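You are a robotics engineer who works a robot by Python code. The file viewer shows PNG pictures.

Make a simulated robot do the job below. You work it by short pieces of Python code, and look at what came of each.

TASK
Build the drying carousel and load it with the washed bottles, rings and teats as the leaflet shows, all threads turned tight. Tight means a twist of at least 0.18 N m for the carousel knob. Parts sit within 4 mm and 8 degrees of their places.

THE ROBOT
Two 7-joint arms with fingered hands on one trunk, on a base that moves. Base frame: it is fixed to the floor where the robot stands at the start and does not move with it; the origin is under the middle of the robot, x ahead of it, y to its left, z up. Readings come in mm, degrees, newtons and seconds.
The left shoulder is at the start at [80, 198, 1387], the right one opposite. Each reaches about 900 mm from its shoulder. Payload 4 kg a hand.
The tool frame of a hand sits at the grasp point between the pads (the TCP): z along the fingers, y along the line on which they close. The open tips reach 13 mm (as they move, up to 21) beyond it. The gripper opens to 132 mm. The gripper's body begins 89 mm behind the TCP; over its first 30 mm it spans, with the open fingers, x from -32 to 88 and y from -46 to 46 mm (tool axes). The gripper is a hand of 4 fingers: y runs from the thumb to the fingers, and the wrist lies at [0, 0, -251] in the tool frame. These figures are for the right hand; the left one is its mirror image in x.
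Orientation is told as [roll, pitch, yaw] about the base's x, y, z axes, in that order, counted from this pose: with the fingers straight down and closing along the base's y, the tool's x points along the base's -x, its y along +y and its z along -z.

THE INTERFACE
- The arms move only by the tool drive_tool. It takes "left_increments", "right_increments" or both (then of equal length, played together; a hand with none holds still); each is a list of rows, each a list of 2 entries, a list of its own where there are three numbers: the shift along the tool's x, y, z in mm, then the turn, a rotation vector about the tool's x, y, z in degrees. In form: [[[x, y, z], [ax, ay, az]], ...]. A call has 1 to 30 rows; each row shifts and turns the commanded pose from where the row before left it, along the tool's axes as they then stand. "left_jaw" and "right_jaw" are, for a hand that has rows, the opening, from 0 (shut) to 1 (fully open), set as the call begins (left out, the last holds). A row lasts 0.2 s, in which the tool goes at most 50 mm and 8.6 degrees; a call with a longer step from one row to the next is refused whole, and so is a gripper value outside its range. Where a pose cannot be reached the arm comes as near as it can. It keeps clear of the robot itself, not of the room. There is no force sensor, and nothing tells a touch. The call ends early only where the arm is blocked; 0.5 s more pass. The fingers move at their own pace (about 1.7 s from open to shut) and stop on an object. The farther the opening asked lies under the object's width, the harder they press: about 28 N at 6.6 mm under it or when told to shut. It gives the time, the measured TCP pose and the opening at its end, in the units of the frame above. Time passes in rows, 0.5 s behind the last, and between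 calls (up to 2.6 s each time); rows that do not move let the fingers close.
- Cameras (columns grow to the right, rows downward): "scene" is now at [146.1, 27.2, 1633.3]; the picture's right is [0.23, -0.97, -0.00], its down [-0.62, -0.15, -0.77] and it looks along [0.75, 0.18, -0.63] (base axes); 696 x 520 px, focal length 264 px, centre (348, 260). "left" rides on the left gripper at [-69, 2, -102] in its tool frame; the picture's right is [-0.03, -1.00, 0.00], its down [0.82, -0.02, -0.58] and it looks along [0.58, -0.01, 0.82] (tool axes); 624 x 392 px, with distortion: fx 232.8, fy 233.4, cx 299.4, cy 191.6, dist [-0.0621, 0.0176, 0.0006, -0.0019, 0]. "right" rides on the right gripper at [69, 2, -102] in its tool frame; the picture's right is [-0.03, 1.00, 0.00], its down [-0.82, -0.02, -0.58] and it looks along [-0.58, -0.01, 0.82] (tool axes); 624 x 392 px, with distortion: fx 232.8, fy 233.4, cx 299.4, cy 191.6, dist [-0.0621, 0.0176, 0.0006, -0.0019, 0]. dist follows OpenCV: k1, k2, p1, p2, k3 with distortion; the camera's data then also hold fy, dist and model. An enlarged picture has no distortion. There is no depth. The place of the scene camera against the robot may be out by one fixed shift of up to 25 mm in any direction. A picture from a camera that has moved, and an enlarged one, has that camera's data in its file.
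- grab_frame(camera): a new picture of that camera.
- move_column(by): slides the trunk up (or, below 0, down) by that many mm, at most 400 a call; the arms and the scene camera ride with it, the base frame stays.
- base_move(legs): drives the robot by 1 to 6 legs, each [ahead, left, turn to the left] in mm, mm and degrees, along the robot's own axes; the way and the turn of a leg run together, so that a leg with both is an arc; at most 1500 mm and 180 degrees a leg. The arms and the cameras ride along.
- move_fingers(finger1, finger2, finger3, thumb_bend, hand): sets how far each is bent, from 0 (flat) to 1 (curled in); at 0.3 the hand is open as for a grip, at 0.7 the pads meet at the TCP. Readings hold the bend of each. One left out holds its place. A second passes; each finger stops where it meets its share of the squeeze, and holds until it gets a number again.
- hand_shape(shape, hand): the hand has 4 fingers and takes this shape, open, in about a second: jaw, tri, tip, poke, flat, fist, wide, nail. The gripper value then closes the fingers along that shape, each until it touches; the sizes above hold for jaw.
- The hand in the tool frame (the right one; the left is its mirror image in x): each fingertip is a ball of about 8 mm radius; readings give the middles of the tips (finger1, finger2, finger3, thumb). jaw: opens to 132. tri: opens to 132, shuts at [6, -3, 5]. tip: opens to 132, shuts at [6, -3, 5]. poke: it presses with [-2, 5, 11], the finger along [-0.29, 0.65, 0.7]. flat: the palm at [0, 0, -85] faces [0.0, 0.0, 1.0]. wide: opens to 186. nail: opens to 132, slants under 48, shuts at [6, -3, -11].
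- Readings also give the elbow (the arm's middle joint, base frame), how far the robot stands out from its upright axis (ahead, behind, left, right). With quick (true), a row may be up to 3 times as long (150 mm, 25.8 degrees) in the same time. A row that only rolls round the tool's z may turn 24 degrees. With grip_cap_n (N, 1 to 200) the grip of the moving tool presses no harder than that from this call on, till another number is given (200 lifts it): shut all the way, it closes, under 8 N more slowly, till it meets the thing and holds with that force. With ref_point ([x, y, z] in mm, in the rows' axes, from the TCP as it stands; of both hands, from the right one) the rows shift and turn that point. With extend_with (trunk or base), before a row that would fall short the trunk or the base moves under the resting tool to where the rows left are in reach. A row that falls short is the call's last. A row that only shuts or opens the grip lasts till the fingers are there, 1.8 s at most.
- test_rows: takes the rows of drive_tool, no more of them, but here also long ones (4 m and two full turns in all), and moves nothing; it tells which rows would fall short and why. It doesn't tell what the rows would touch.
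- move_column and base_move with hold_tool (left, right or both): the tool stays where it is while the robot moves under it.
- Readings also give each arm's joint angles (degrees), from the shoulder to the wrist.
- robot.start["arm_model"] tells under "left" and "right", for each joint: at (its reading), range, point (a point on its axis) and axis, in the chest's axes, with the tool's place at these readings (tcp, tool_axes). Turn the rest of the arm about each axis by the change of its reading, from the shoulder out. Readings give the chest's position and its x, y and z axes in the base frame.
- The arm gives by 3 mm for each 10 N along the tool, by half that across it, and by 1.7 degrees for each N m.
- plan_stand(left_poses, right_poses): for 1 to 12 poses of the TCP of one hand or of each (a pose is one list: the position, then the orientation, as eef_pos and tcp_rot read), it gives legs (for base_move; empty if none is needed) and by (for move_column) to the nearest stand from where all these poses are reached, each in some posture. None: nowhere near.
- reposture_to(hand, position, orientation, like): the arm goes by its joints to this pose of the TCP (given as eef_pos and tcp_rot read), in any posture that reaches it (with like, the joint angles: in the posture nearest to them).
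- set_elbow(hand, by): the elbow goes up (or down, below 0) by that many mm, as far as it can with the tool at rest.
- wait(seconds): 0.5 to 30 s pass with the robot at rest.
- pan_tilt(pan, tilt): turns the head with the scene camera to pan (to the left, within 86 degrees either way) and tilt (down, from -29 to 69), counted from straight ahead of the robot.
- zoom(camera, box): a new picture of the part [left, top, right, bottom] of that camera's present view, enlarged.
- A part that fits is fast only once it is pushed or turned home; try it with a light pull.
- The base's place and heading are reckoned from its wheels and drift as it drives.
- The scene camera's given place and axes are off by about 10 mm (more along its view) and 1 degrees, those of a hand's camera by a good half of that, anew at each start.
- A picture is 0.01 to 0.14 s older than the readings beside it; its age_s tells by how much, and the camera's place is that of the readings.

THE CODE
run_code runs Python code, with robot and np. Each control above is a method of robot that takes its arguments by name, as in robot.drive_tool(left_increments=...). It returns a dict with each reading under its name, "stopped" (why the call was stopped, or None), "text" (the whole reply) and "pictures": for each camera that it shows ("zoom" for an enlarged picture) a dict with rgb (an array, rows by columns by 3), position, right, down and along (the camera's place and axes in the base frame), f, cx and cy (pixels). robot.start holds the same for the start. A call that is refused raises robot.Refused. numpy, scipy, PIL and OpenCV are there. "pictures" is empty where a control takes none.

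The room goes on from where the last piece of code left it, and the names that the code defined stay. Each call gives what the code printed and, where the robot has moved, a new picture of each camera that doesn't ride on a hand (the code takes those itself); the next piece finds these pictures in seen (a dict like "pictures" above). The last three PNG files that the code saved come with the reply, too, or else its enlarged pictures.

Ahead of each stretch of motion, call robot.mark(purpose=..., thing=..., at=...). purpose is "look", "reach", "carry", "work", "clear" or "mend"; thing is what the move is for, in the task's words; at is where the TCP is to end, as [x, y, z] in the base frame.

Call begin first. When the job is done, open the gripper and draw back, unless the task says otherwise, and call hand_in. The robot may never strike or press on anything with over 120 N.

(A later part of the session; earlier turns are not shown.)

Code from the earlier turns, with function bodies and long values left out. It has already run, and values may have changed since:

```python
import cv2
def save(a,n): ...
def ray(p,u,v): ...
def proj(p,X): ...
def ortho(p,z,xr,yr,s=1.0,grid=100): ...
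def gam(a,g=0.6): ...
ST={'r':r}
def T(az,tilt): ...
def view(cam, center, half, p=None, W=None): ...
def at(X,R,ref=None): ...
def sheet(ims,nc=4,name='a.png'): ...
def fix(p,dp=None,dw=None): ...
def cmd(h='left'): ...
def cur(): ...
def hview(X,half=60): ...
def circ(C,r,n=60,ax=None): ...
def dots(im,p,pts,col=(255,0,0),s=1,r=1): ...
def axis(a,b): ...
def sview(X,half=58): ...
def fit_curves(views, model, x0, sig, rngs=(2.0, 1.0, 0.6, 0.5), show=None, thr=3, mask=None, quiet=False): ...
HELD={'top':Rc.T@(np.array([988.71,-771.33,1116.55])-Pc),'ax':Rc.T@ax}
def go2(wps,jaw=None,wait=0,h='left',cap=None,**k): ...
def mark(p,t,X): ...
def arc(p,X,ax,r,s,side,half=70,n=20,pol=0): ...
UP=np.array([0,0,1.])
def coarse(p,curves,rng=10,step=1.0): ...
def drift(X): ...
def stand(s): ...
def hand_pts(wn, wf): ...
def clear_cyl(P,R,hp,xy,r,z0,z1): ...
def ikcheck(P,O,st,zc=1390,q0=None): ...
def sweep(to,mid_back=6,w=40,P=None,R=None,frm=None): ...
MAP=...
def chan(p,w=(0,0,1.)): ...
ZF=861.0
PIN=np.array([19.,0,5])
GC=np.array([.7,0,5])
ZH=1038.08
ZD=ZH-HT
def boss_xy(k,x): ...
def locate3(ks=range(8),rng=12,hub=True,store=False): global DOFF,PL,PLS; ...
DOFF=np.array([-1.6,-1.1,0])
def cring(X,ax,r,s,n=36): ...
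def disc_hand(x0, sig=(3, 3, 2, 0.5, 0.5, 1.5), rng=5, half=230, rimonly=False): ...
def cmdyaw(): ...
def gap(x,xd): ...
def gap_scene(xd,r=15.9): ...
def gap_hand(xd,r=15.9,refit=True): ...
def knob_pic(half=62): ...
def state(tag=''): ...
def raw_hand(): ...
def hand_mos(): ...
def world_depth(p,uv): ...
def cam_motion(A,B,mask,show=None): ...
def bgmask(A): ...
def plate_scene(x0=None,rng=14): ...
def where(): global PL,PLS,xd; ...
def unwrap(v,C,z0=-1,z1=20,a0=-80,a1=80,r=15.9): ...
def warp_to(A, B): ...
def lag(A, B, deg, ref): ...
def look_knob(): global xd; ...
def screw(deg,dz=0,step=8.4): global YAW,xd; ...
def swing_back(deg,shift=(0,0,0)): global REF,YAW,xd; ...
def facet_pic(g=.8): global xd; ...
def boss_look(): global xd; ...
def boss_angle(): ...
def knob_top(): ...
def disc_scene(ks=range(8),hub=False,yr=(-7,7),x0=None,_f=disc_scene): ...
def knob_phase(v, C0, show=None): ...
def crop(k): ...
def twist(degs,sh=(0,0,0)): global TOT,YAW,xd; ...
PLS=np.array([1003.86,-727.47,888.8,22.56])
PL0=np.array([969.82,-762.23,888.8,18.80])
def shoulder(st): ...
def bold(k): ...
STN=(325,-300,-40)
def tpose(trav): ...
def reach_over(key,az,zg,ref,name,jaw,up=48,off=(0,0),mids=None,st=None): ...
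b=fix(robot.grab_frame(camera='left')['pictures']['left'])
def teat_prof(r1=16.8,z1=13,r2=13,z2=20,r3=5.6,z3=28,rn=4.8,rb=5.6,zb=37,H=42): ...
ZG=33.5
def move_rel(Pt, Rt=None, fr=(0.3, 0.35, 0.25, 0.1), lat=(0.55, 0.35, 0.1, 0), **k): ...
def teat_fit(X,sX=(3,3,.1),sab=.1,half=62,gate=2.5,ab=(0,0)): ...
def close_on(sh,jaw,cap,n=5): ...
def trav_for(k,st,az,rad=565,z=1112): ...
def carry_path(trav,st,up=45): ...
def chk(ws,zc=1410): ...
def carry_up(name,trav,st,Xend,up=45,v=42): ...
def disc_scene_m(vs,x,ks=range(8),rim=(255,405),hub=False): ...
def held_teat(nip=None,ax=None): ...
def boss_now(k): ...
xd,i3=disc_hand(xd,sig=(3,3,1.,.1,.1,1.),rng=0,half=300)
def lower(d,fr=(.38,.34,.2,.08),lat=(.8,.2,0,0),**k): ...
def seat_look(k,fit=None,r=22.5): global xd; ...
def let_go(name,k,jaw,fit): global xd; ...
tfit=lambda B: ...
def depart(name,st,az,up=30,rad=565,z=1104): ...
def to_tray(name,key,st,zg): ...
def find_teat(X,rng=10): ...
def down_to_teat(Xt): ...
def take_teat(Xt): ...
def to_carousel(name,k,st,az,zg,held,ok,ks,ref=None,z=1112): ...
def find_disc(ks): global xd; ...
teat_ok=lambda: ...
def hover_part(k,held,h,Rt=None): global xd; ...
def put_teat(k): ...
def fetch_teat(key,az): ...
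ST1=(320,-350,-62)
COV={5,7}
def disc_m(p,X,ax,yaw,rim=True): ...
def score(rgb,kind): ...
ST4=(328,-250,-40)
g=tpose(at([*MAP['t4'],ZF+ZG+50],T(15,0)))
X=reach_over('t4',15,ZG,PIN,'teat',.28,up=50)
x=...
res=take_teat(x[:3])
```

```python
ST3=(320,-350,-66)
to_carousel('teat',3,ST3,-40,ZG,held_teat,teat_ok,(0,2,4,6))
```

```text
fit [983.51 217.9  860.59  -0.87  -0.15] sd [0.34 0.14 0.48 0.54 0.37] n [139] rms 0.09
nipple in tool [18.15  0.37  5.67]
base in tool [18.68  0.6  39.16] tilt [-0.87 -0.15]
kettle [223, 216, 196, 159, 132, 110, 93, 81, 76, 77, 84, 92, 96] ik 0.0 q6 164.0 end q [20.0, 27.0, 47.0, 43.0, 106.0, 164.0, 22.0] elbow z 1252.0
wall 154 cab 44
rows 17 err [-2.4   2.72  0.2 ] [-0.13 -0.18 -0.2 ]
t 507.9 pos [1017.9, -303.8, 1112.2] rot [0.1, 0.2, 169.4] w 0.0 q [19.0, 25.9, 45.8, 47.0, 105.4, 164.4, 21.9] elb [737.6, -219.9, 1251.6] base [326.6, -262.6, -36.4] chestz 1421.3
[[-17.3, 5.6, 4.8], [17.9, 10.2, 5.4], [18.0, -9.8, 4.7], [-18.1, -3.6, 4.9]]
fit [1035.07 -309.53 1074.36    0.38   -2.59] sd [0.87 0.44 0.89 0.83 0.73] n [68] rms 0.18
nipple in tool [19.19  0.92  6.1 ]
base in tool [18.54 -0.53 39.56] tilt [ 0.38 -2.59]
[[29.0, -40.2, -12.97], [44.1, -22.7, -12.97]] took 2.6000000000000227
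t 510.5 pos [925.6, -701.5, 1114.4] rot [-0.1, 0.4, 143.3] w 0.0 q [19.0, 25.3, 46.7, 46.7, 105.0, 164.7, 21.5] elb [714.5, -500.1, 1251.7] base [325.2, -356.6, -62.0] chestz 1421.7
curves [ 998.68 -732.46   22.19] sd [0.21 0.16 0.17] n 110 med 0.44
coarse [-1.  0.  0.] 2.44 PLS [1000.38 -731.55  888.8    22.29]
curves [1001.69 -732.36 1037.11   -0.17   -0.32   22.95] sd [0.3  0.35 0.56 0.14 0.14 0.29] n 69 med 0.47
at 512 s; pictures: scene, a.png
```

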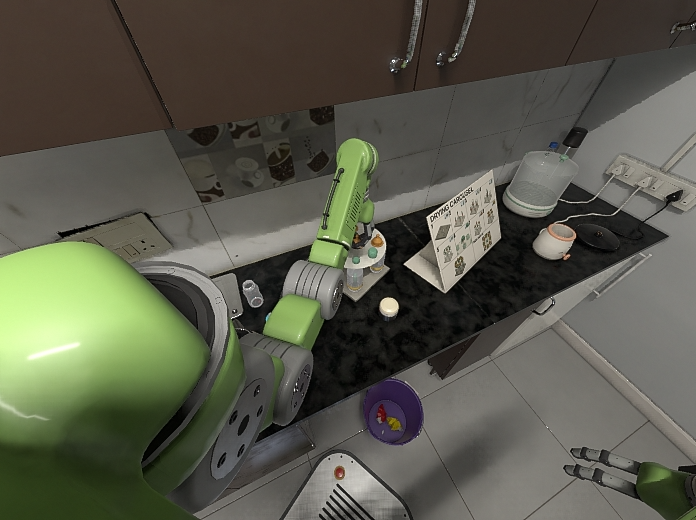

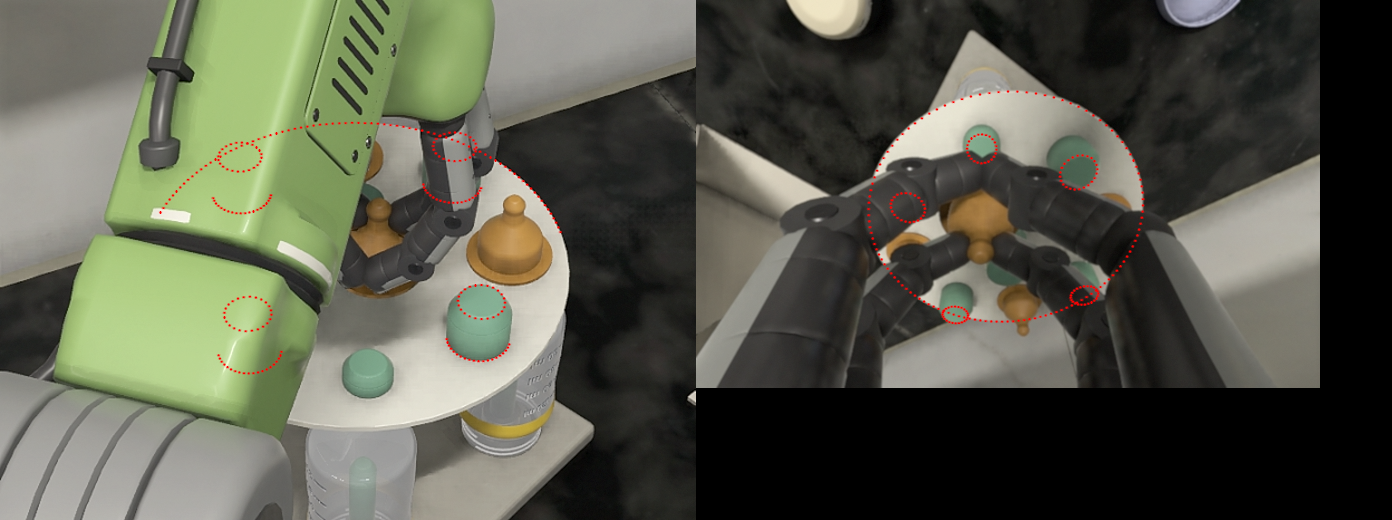

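```python
COV.add(3); x,B=hover_part(3,held_teat,19)
vs=sview(B+[0,0,20],30); i2=gam(vs['rgb'],.8).copy(); dots(i2,vs,circ(x[:3]+np.r_[PLS[:2]+DOFF[:2]-xd[:2],0],22.5,36)); dots(i2,vs,circ(boss_xy(3,PLS[[0,1,3]]+DOFF)+[0,0,ZD],12.6,36),(0,0,255)); save(i2,'a.png')
```

```text
fit [ 941.49 -712.15 1074.79   -2.25    1.87] sd [0.6  0.52 0.81 0.59 0.45] n [89] rms 0.13
nipple in tool [18.89  1.04  5.45]
base in tool [20.41  1.12 38.92] tilt [-2.25  1.87]
[ 927.12 -701.77 1013.08] [-14.36  11.66 -43.11]
rows 4 err [ 0.49  2.62 -0.09] [ 0.03  0.   -0.08]
t 513.0 pos [911.1, -686.9, 1071.0] rot [0.0, 0.3, 143.3] w 0.0 q [18.9, 20.3, 40.8, 56.7, 108.6, 160.9, 25.2] elb [699.1, -486.3, 1215.0] base [325.2, -356.3, -62.0] chestz 1419.6
fit [ 926.19 -700.15 1032.46   -2.45    2.19] sd [0.62 0.53 0.81 0.56 0.46] n [89] rms 0.12
nipple in tool [18.99  1.    5.69]
base in tool [20.75  1.11 39.14] tilt [-2.45  2.19]
curves [1000.36 -732.59 1037.32   -0.17   -0.31   23.46] sd [0.72 0.78 0.55 0.1  0.1  0.72] n 59 med 0.79
part - boss [ 0.58  2.29 19.38]
at 513 s; pictures: scene, b.png, a.png
```

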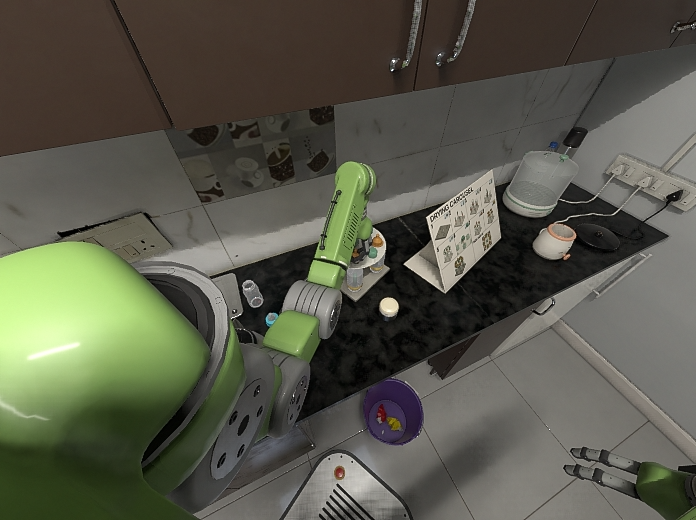

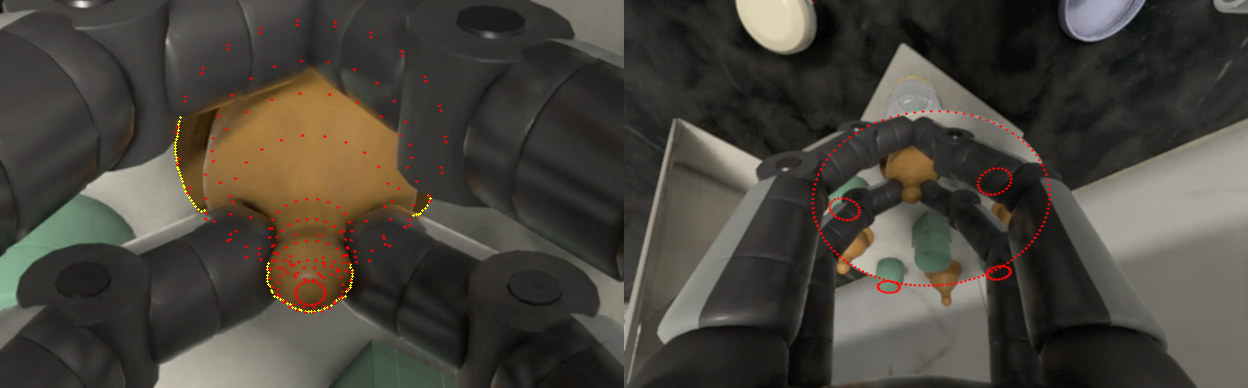

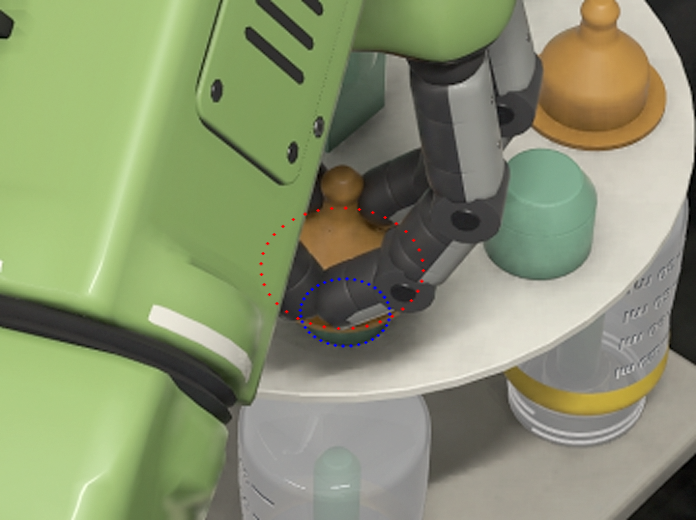

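```python
lower(np.array([.2,-1.7,-19.6])); x,B=seat_look(3)
if x[2]-B[2]<2.5 and np.linalg.norm((x[:3]-B)[:2])<3: x=let_go('teat',3,.27,tfit)
```

```text
t 514.6 pos [912.2, -689.7, 1049.2] rot [0.0, 0.3, 143.3] w 0.5 q [18.7, 22.3, 33.4, 60.5, 113.1, 155.9, 29.9] elb [698.9, -491.6, 1203.0] base [325.2, -356.3, -62.0] chestz 1419.6
fit [ 927.55 -703.33 1011.21   -1.57    1.15] sd [0.61 0.53 0.81 0.53 0.46] n [92] rms 0.14
nipple in tool [19.73  1.    6.27]
base in tool [20.66  0.98 39.75] tilt [-1.57  1.15]
curves [1000.14 -732.31 1038.2    -0.18   -0.3    23.77] sd [0.82 0.81 0.47 0.1  0.1  0.77] n 55 med 0.54
part - boss [ 2.27 -0.9  -1.87] cmd-meas [-0.8  -1.3   1.18]
grip 515.8 36.0 [[-18.8, 26.5, 4.7], [18.5, 25.6, 5.4], [18.1, -26.1, 4.6], [-18.7, -26.1, 4.6]]
fit [ 926.55 -702.12 1012.18   -0.29    0.2 ] sd [0.19 0.14 0.36 0.44 0.36] n [251] rms 0.07
nipple in tool [19.32  0.3   5.07]
curves [1000.85 -732.22 1038.19   -0.17   -0.29   23.68] sd [0.52 0.67 0.44 0.1  0.1  0.53] n 66 med 0.48
part - boss [ 0.53  0.15 -0.9 ] disc z 1013.1920376652636 tilt [-0.29  0.2 ]
at 516 s; pictures: scene, a.png
```

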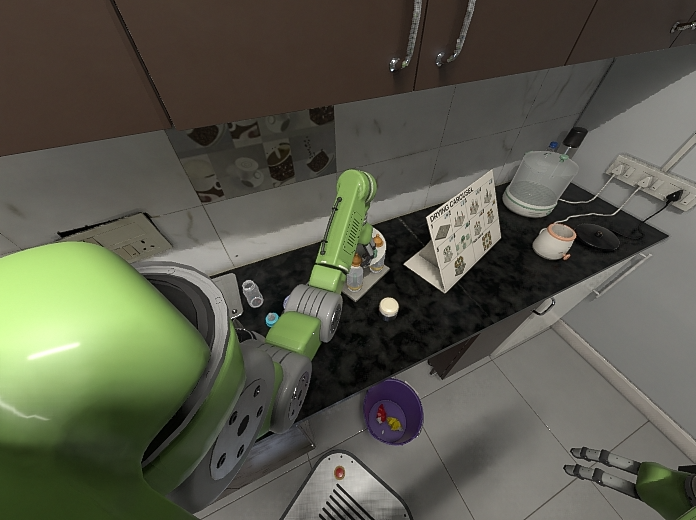

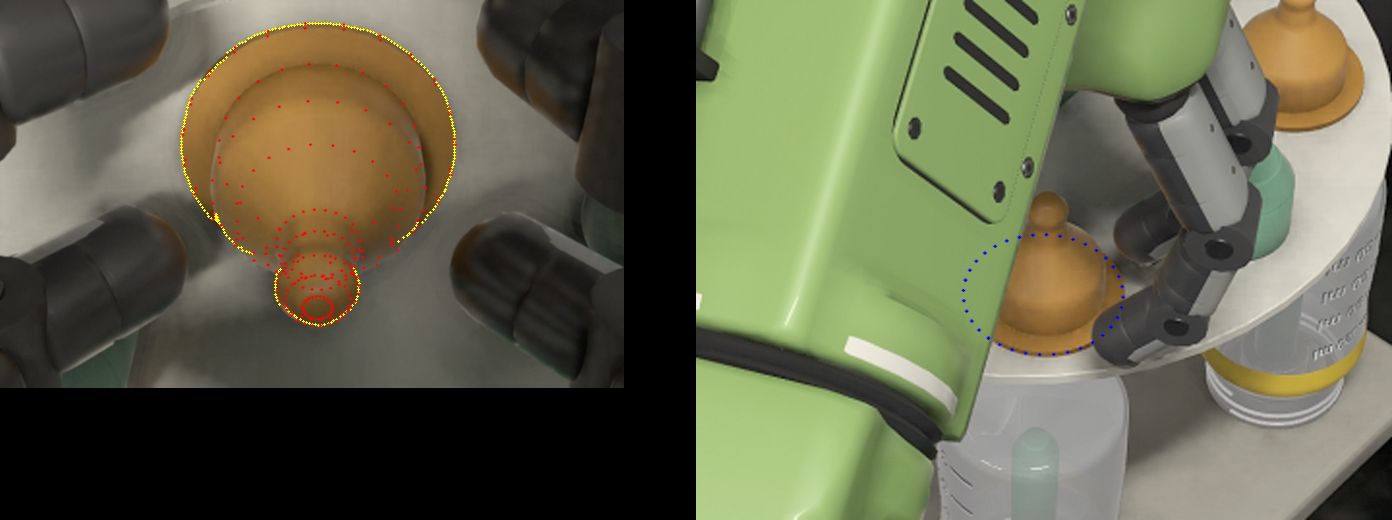

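```python
print(b['rgb'].shape,b['position'])
def ring_prof(r0=29,h0=3,r1=27.5,r2=27,H=17,ri=17): return [(0,0),(r0,0),(r0,h0),(r1,h0+.5),(r2,H),(0,H)]
ZR=11.5
for w in (44,56):
    hp=hand_pts(w,w); out=[]
    for da in range(0,46,5):
        C=bold(0); R=T(PL0[3]-90+da,0); P=at(C+[0,0,ZD+ZR],R,GC)[0]; c=[]
        for k in (1,7):
            B_=bold(k); c+=[min(clear_cyl(P,R,hp,B_,22.5,ZD,ZD+2),clear_cyl(P,R,hp,B_,16.5,ZD,ZD+15),clear_cyl(P,R,hp,B_,12,ZD,ZD+22),clear_cyl(P,R,hp,B_,6.5,ZD,ZD+41))]
        out.append((da,round(min(c),1),round(min(clear_cyl(P,R,hp,PL0,16.1,ZD,ZD+44),clear_cyl(P,R,hp,PL0,18.3,ZD,ZD+25)),1)))
    print(w,[tuple(float(a) for a in o) for o in out])
im=cv2.resize(gam(b['rgb'],.8)[10:230,350:624],None,fx=4,fy=4,interpolation=cv2.INTER_CUBIC); save(im,'a.png')
save(gam(ortho(b,861,(700,960),(-20,300),3,50),.8),'b.png')
```

```text
(392, 624, 3) [ 725.78    3.48 1045.26]
44 [(0.0, 10.9, 10.4), (5.0, 9.7, 8.0), (10.0, 7.6, 5.6), (15.0, 5.8, 3.8), (20.0, 3.6, 2.9), (25.0, 1.3, 2.9), (30.0, -0.4, 3.8), (35.0, -1.8, 5.6), (40.0, -3.3, 8.1), (45.0, -4.3, 11.1)]
56 [(0.0, 12.1, 7.5), (5.0, 10.3, 5.0), (10.0, 7.6, 2.4), (15.0, 5.2, 0.6), (20.0, 2.9, -0.2), (25.0, -0.1, 0.1), (30.0, -2.7, 1.5), (35.0, -4.6, 3.7), (40.0, -5.9, 6.7), (45.0, -7.7, 10.0)]
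at 516 s; pictures: a.png, b.png
```

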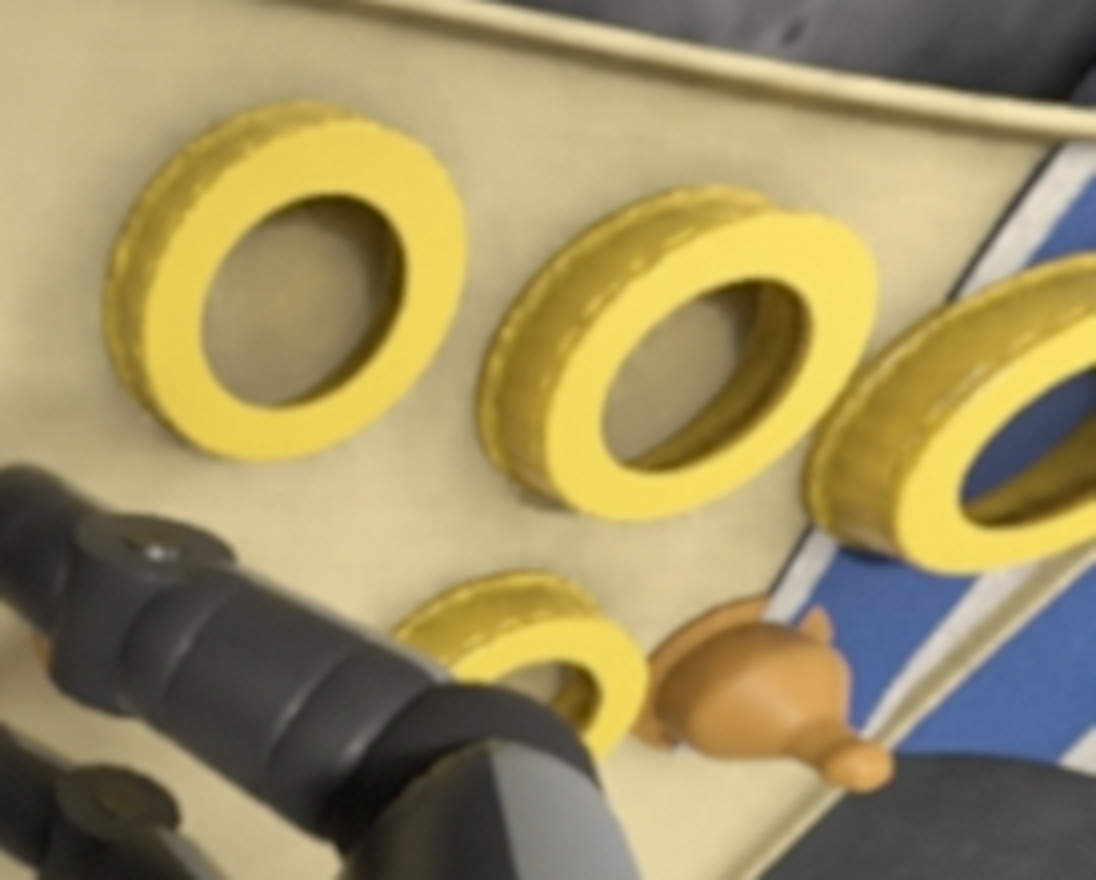

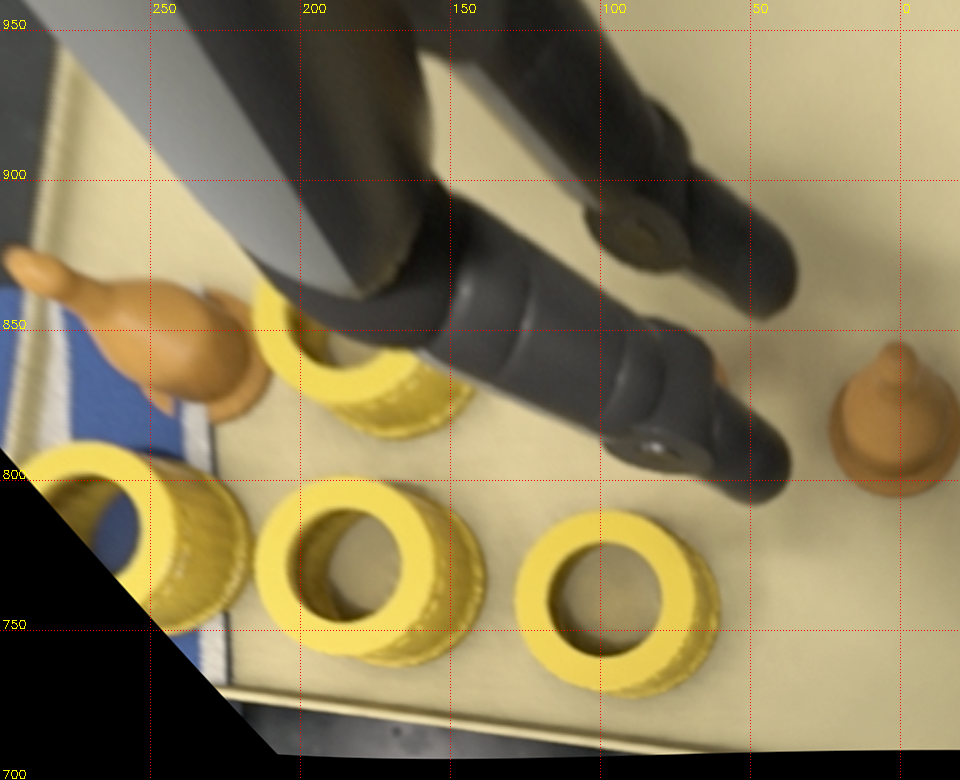

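```python
def upv(p,box,s=4):
    # enlarge a part of a stored picture as an undistorted view
    q=dict(p); c=ray(p,(box[0]+box[2])/2,(box[1]+box[3])/2); rt=np.cross(p['down'],c); rt/=np.linalg.norm(rt); dn=np.cross(c,rt)
    f=p['f']*s; W=int((box[2]-box[0])*s); H=int((box[3]-box[1])*s); q={k:v for k,v in p.items() if k in ('position','P','R')}; q.update(right=rt,down=dn,along=c,f=f,cx=W/2,cy=H/2)
    u,v=np.meshgrid(np.arange(W)+.5,np.arange(H)+.5); D=c+((u-W/2)/f)[...,None]*rt+((v-H/2)/f)[...,None]*dn
    uv=(proj(p,p['position']+D*100)-.5).astype(np.float32); q['rgb']=cv2.remap(p['rgb'],uv[...,0],uv[...,1],cv2.INTER_CUBIC); return q
def ring_views(v): return [chan(v,(1,0,-.6)),chan(v,(0,0,1.))]
RD=np.array([29.,27.,17.,17.])  # lip r, top r, hole r, height
def ring_m(v,X,ax,D,i,lip=50): return [cring(X,ax,D[1],D[3],60),cring(X,ax,D[2],D[3],48)] if i==0 else [arc(v,X,ax,D[0],0,-1,lip,24)]
ims=[]; RX={}
for key,X0,box in (('r4',[757,89.5,ZF],(365,25,480,135)),('r3',[768,167,ZF],(460,45,580,150))):
    v=upv(b,box); vv=ring_views(v); X0=np.array(X0,float); d,sc=coarse(vv[0],ring_m(v,X0,UP,RD,0),5,.5); sh=[]
    x=fit_curves(vv,lambda x,i:ring_m(v,np.r_[x[:2],ZF],UP,x[2:],i),np.r_[X0[:2]+d[:2],RD],[3,3,2,2,2,2],rngs=(2,1.2,.8,.5),thr=1.,show=sh); ims+=sh; RX[key]=x
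sheet(ims,2)
```

```text
curves [757.13  89.82  29.78  27.09  17.33  17.8 ] sd [0.21 0.56 0.53 0.19 0.13 1.08] n 138 med 0.44
curves [767.44 167.99  29.8   27.05  17.28  18.09] sd [0.18 0.67 0.6  0.13 0.1  0.68] n 138 med 0.39
at 516 s; pictures: a.png
```

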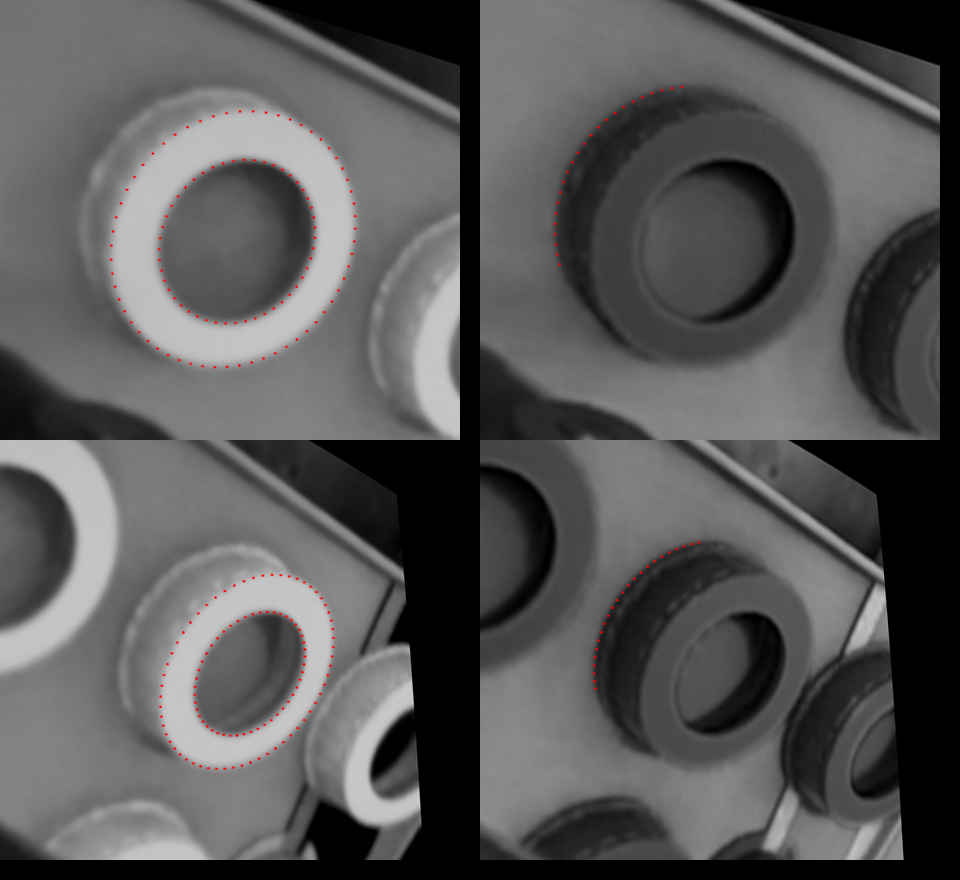

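```python
RD=np.array([29.7,27.05,17.3,18.])
for t in ('r1','r2','r3','r4'): MAP[t]=[MAP[t][0]-3.6,MAP[t][1]-2.5]
def ring_fit(X,ab=(0,0),sig=(3,3,.1,.05,.05),rng=0,half=85,lip=50,thr=1.):
    v=hview(X+[0,0,12],half); vv=ring_views(v); g=cv2.GaussianBlur(v['rgb'],(0,0),1).astype(float)
    M=cv2.erode(((g.mean(-1)>75)|((g[...,1]-g[...,2])>22)).astype(np.uint8),np.ones((9,9),np.uint8))>0
    x0=np.r_[X,ab].astype(float); md=lambda x,i=0:ring_m(v,x[:3],axis(*x[3:5]),RD,i,lip); sh=[]
    if rng: d,sc=coarse(vv[0],md(x0),rng,.5); x0[:3]+=d; print('coarse',d,round(sc,2))
    x=fit_curves(vv,md,x0,sig,rngs=(1.5,1.,.6,.4),thr=thr,mask=(lambda i,uv:M[np.clip(uv[:,1].astype(int),0,M.shape[0]-1),np.clip(uv[:,0].astype(int),0,M.shape[1]-1)]))
    im=gam(v['rgb'],.8).copy()
    for i in (0,1):
        for pts,_,_ in md(x,i): dots(im,v,pts,r=.7)
    print('grip centre in tool',v['R'].T@(x[:3]+axis(*x[3:5])*ZR-v['P'])); return x,im,v
ZR=12.
depart('teat',ST3,-38); to_tray('ring','r4',STN,ZR)
g=tpose(at([*MAP['r4'],ZF+ZR+45],T(-11,0),GC)); chk([(g[0]+[35,-50,38],g[1]),g])
X=reach_over('r4',-11,ZR,GC,'ring',.43,up=45)
if X is not None:
    x,im,v=ring_fit(X,rng=9); sheet([im,gam(robot.grab_frame(camera='left')['pictures']['left']['rgb'],.8)],2)
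```

```text
rows 4 err [ 2.59  0.7  -0.8 ] [0.01 0.36 0.01]
t 517.0 pos [931.5, -705.1, 1103.2] rot [0.2, -0.3, 145.5] w 35.9 q [18.9, 29.3, 39.6, 48.9, 106.7, 163.1, 25.3] elb [723.5, -508.5, 1249.4] base [325.2, -356.3, -62.0] chestz 1421.4
wall 147 cab 42
[[-21.8, 9.7, 12.74], [-10.3, 22.5, 12.74]] took 2.6000000000000227
t 519.6 pos [1026.3, -360.8, 1104.8] rot [0.2, -0.4, 170.9] w 36.0 q [19.0, 29.2, 39.5, 49.1, 106.8, 163.0, 25.3] elb [748.1, -274.8, 1251.9] base [330.0, -309.1, -36.8] chestz 1420.3
kettle [91, 84, 71, 61, 62, 66, 73, 85, 99, 113, 122, 127, 130] ik 0.0 q6 164.0 end q [86.0, -19.0, 53.0, 70.0, 132.0, 132.0, -15.0] elbow z 1134.0
rows 16 err [-1.89 -3.27 -0.6 ] [ 0.05 -0.41  0.01]
t 523.3 pos [755.8, 81.5, 922.4] rot [-0.1, 0.4, 172.5] w 56.8 q [85.7, -16.2, 45.4, 75.8, 131.9, 132.2, -15.0] elb [555.7, -148.9, 1131.0] base [330.0, -309.2, -36.8] chestz 1419.7
coarse [ 3.5 -0.5  0. ] 5.43
curves [761.92  84.05 860.97  -0.    -0.  ] sd [0.08 0.07 0.09 0.05 0.05] n 137 med 0.79
grip centre in tool [ 4.66 -2.51 49.62]
at 523 s; pictures: scene, a.png
```

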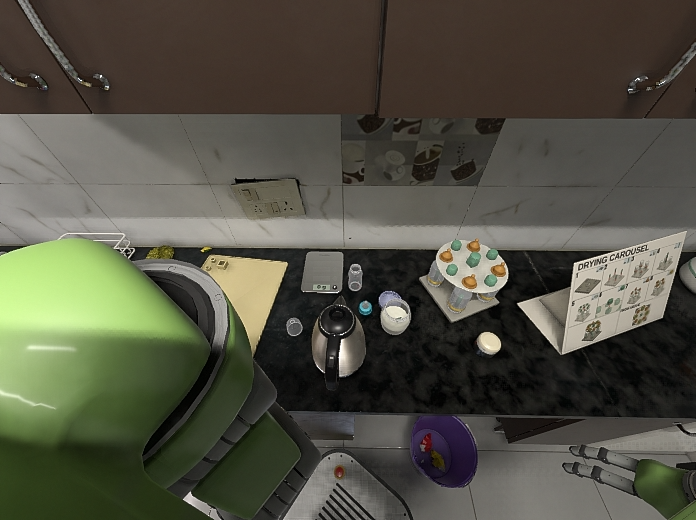

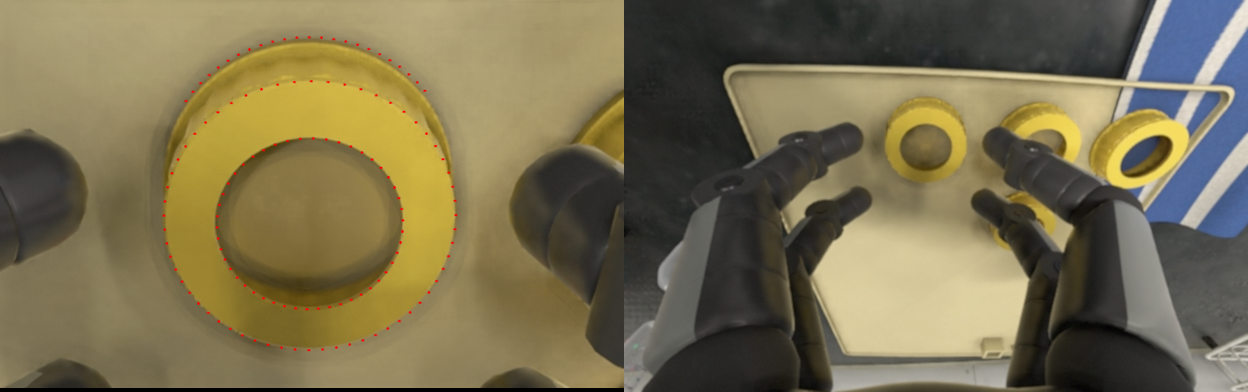

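```python
vv=ring_views(v); v1=fix(view('left',(540,145),84)); v1v=ring_views(v1)
X1=drift([*MAP['r1'],ZF])+[3.5,-.5,0]; d,sc=coarse(v1v[0],ring_m(v1,X1,UP,RD,0),6,.5); sh=[]
def md(y,i): return ring_m(v,np.r_[y[:2],ZF],UP,y[4:],i) if i<2 else ring_m(v1,np.r_[y[2:4],ZF],UP,y[4:],i-2)
y=fit_curves(vv+v1v,md,np.r_[x[:2],X1[:2]+d[:2],29,27,17.3,17.8],[3,3,3,3,2,2,2,2],rngs=(1.5,1,.6,.4),thr=1.,show=sh)
save(gam(v1['rgb'],.8),'a.png'); bb=fix(robot.grab_frame(camera='left')['pictures']['left'])
save(gam(ortho(v1,867,(700,860),(160,320),5,20),.8),'b.png'); sheet([sh[0],sh[1],sh[2],sh[3]],2,'c.png')
```

```text
curves [762.51  84.   784.62 241.8   29.87  27.25  17.57  16.66] sd [0.18 0.06 0.18 0.31 0.2  0.08 0.07 0.31] n 272 med 0.62
at 523 s; pictures: a.png, b.png, c.png
```

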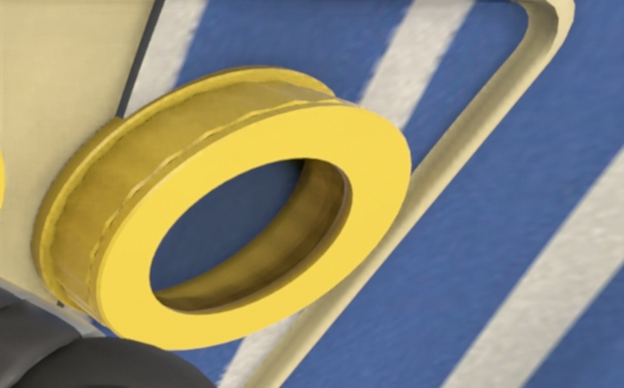

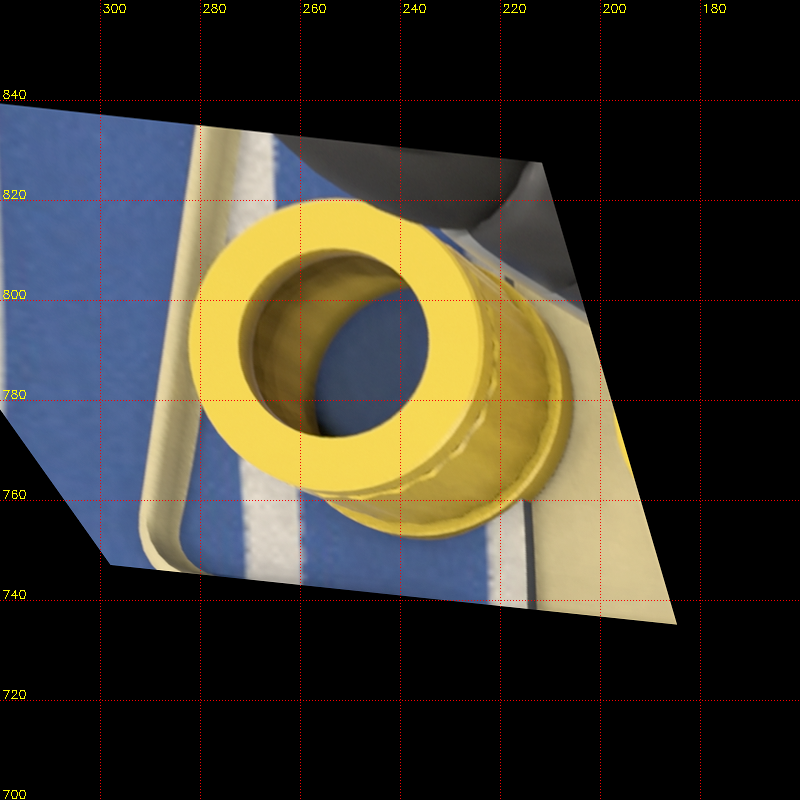

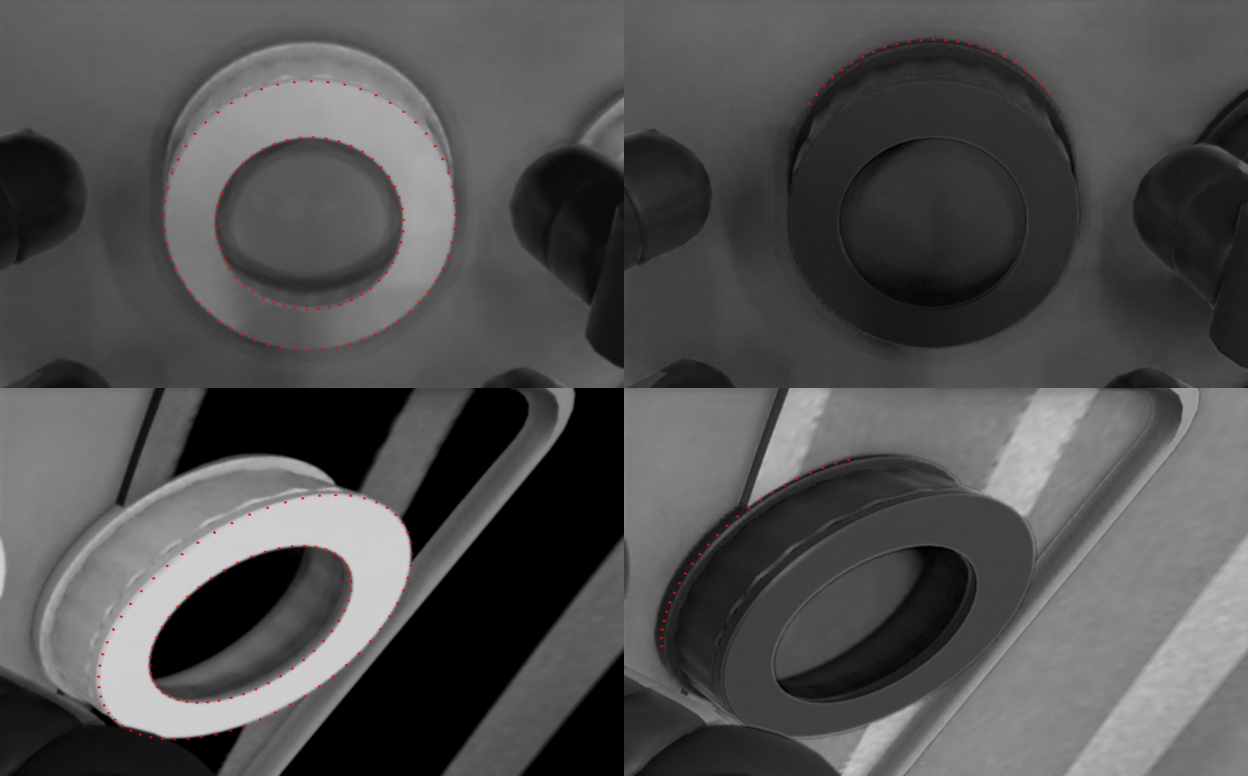

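```python
RD=np.array([29.7,27.2,17.5,17.2])
def take_ring(Xr,dz=.8):
    P,R=cur(); tg=at(Xr+[0,0,ZR+dz],R,GC)[0]; mark('reach','ring',tg); move_rel(tg,lat=(.7,.3,0,0))
    x,im,v=ring_fit(Xr,half=105,rng=3); n=v['R'].T@(x[:3]+[0,0,ZR]-v['P']); e=n-GC; print(ST['r']['left_fingertips']); save(im,'b.png')
    if np.abs(e).max()>3.2: print('off',e); return None
    close_on(e,.2,12,3); HELD.update(base=np.array([.7,0,5+ZR]),tax=np.array([0,0,-1.])); return x
def held_ring():
    P,R=cur(); a=R@HELD['tax']; x,im,v=ring_fit(P+R@HELD['base'],ab=np.degrees(np.arctan(a[:2]/a[2])),sig=(3,3,1.5,2,2),half=105,rng=2)
    HELD.update(base=v['R'].T@(x[:3]-v['P']),tax=v['R'].T@axis(*x[3:5])); print('base in tool',HELD['base'],'tilt',x[3:5]); return x,im
res=take_ring(np.array([762.3,84.,ZF]))
```

```text
t 524.4 pos [764.4, 83.8, 879.8] rot [0.0, 0.3, 172.4] w 56.8 q [85.1, -11.4, 36.7, 74.7, 137.0, 124.0, -9.3] elb [557.0, -147.0, 1115.7] base [330.0, -309.2, -36.8] chestz 1414.9
coarse [-0.5 -1.   0. ] 5.43
curves [761.6   83.1  861.05   0.     0.  ] sd [0.08 0.07 0.09 0.05 0.05] n 136 med 0.99
grip centre in tool [-0.64  1.62  7.06]
[[-18.2, 36.3, 4.6], [17.4, 35.2, 5.0], [17.8, -35.6, 4.7], [-18.2, -35.6, 5.4]]
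t 525.5 w 37.0 [[-17.9, 26.5, 4.8], [17.2, 25.9, 5.4], [17.3, -23.6, 5.3], [-18.9, -25.6, 5.5]]
at 525 s; pictures: scene, b.png
```

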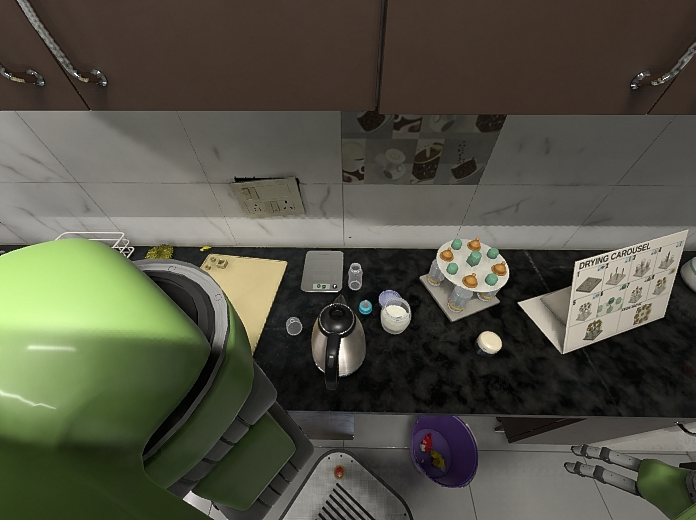

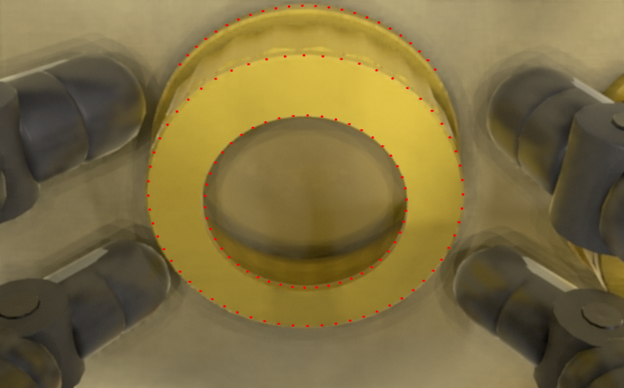

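```python
x,im=held_ring(); save(im,'a.png')
ST6=(322,-382,-83); tv=trav_for(6,ST6,PL0[3],z=1100); ws=carry_path(tv,ST6,40); q=chk(ws); sw=sweep(stand(ST6),P=ws[-1][0],R=ws[-1][1],w=44); print(sw)
print(ikcheck(*at(bold(6)+[0,0,ZD+ZR],T(PL0[3],0),GC),ST6,1420,q))
```

```text
coarse [ 2. -2.  0.] 3.02
curves [763.25  81.96 863.04   0.27   0.06] sd [0.17 0.17 0.27 0.33 0.57] n 114 med 0.57
grip centre in tool [1.76 0.74 3.86]
base in tool [ 1.67  0.76 15.86] tilt [0.27 0.06]
kettle [125, 125, 123, 112, 100, 88, 78, 69, 65, 71, 80, 90, 95] ik 0.0 q6 164.0 end q [42.0, 42.0, 22.0, 54.0, 108.0, 162.0, 77.0] elbow z 1243.0
[(1087, -261, 'wall', 62, 'cab', 41), (1087, -342, 'wall', 58, 'cab', 42), (1079, -423, 'wall', 62, 'cab', 44), (1063, -503, 'wall', 73, 'cab', 46), (1047, -582, 'wall', 86, 'cab', 43), (1024, -659, 'wall', 106, 'cab', 41), (994, -733, 'wall', 135, 'cab', 40), (956, -805, 'wall', 170, 'cab', 40)]
(array([ 42.,  60.,  -0.,  37., 140., 119., 109.]), np.float64(0.0), array([ 762., -636., 1283.]))
at 525 s; pictures: a.png
```

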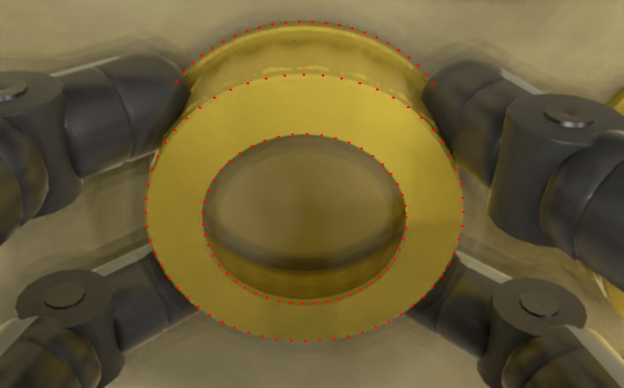

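```python
ring_ok=lambda: np.abs(HELD['base']-[1.2,.3,16.5]).max()<3.5 and abs(HELD['tax'][2])>np.cos(np.radians(5))
def find_disc(ks):
    global xd
    im=locate3(ks=ks,rng=10,hub=False)
    xd,i3=disc_hand(np.r_[PLS[:2]+DOFF[:2]+[1.5,0],ZH,-.2,-.3,PLS[3]+.4],sig=(4,4,1.5,.15,.15,1.),rng=4,half=250); sheet([gam(im,.8),i3],2)
def green_mask(p):
    g=cv2.GaussianBlur(p['rgb'],(0,0),1).astype(float); ok=((g.mean(-1)>80)|(g[...,1]>1.16*g[...,0]+2))&~(g[...,0]>1.45*g[...,2]+6)
    return cv2.erode(ok.astype(np.uint8),np.ones((7,7),np.uint8))>0
to_carousel('ring',6,ST6,PL0[3],ZR,held_ring,ring_ok,(4,6),ref=GC,z=1100)
```

```text
coarse [ 1.  -0.5  0. ] 5.09
curves [763.15  81.96 863.16   0.43   0.08] sd [0.17 0.16 0.26 0.32 0.56] n 114 med 0.48
grip centre in tool [1.7  0.75 3.74]
base in tool [ 1.58  0.77 15.74] tilt [0.43 0.08]
kettle [125, 126, 124, 114, 102, 89, 79, 70, 66, 72, 80, 90, 95] ik 0.0 q6 164.0 end q [42.0, 41.0, 22.0, 54.0, 108.0, 161.0, 78.0] elbow z 1243.0
wall 58 cab 40
rows 14 err [-0.51 -2.18 -2.4 ] [ 0.22  0.01 -0.3 ]
t 528.9 pos [1074.5, -146.1, 1097.6] rot [-0.1, 0.2, -115.3] w 37.0 q [41.8, 40.7, 21.1, 54.7, 111.1, 157.9, 80.8] elb [781.6, -172.8, 1248.6] base [330.0, -309.3, -36.8] chestz 1421.1
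[[-17.9, 26.5, 4.8], [17.2, 25.9, 5.4], [17.3, -23.6, 5.3], [-18.9, -25.6, 5.5]]
coarse [-0.5 -0.5  0. ] 5.47
curves [1075.92 -146.46 1081.55   -1.01    0.66] sd [0.2  0.37 0.4  0.67 0.58] n 63 med 0.45
grip centre in tool [1.51 0.65 3.24]
base in tool [ 1.43  0.94 15.23] tilt [-1.01  0.66]
[[26.6, -32.1, -21.36], [40.8, -9.0, -21.36]] took 3.300000000000068
t 532.2 pos [989.5, -776.7, 1097.5] rot [0.0, 0.0, -157.3] w 38.6 q [41.9, 40.8, 21.0, 54.7, 111.2, 158.0, 81.0] elb [759.5, -600.0, 1249.1] base [332.9, -393.4, -79.1] chestz 1421.3
curves [ 999.41 -732.36   22.28] sd [0.2  0.18 0.18] n 99 med 0.47
coarse [1. 1. 0.] 3.37 PLS [1001.11 -731.45  888.8    22.37]
curves [1000.41 -729.51 1037.88   -0.19   -0.27   22.27] sd [0.29 0.31 0.45 0.14 0.14 0.22] n 70 med 0.62
at 532 s; pictures: scene, a.png
```

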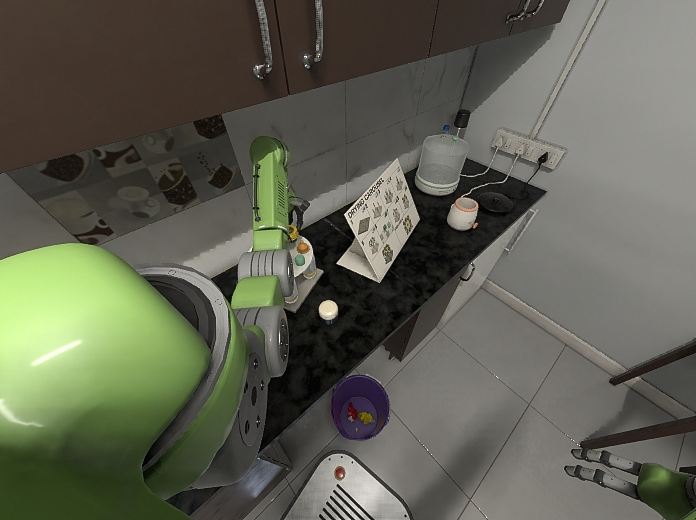

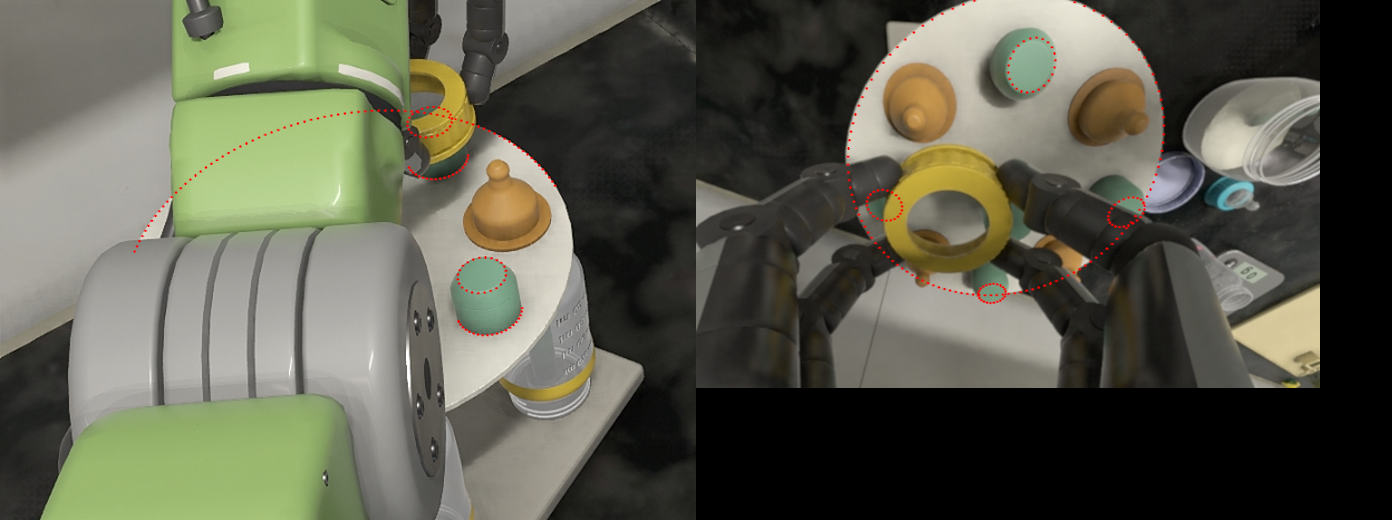

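```python
def boss_top(k,B):
    # the boss's own top, seen through or beside the ring
    v=hview(B+[0,0,30],105); M=green_mask(v); g=cv2.GaussianBlur(v['rgb'],(0,0),1).astype(float); M=cv2.erode((g[...,1]>1.1*g[...,0]+2).astype(np.uint8),np.ones((5,5),np.uint8))>0
    im=gam(v['rgb'],.8).copy(); dots(im,v,circ(B+[0,0,25.8],11.45,36),(0,0,255),r=.8); dots(im,v,circ(B+[0,0,17],15.8,36),(255,0,255),r=.8); return v,im
def hover_ring(k,h=30):
    global xd
    x,im=held_ring(); B=boss_now(k); P,R=cur(); az=np.degrees(np.arctan2(R[1,0],R[0,0])); want=(xd[5]*2+PLS[3]+DOFF[2])/3+45*k-90; da=(want-az+90)%180-90
    Rt=T(az+da,0); tg=B+[0,0,h]-Rt@HELD['base']; d=tg-P; print(B,d,'turn',round(da,1)); c=cmd()
    go2([(c+d*[.8,.8,.35],Rt),(c+d,Rt)],v=28,start=.5,end=.2,blend=30)
    x,im=held_ring(); xd,i3=disc_hand(xd,sig=(3,3,1.,.1,.1,.7),rng=0,half=300); B=boss_now(k); print('part - boss',x[:3]-B)
    v,i4=boss_top(k,B); vs=sview(B+[0,0,25],32); i2=gam(vs['rgb'],.8).copy(); dots(i2,vs,circ(x[:3]+np.r_[PLS[:2]+DOFF[:2]-xd[:2],17.2],27.2,36)); dots(i2,vs,circ(boss_xy(k,PLS[[0,1,3]]+DOFF)+[0,0,ZD],15.8,36),(0,0,255))
    sheet([im,i3,i4,i2],2); return x,B
x,B=hover_ring(6)
```

```text
coarse [1.  0.5 0. ] 4.75
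curves [ 992.34 -775.72 1081.81    0.33    1.02] sd [0.23 0.25 0.36 0.46 0.72] n 78 med 0.58
grip centre in tool [2.17 0.96 4.1 ]
base in tool [ 2.03  1.17 16.1 ] tilt [0.33 1.02]
[1030.95 -804.1  1013.08] [ 38.86 -27.69 -38.53] turn -0.4
rows 5 err [-0.52  0.24 -1.42] [ 0.    0.   -0.07]
t 533.7 pos [1028.9, -803.7, 1058.0] rot [0.0, 0.0, -157.8] w 38.6 q [41.9, 59.3, -1.1, 46.2, 132.0, 131.5, 101.3] elb [786.1, -618.5, 1270.4] base [332.9, -393.3, -79.1] chestz 1413.5
coarse [0.  0.5 0. ] 4.7
curves [1030.22 -803.93 1043.12    0.42    0.74] sd [0.21 0.23 0.36 0.5  0.69] n 67 med 0.43
grip centre in tool [2.16 0.83 3.84]
base in tool [ 2.03  0.95 15.84] tilt [0.42 0.74]
curves [1000.22 -729.77 1038.15   -0.18   -0.27   22.14] sd [0.24 0.56 0.45 0.1  0.1  0.23] n 44 med 0.53
part - boss [-0.43  0.47 30.04]
at 534 s; pictures: scene, a.png
```

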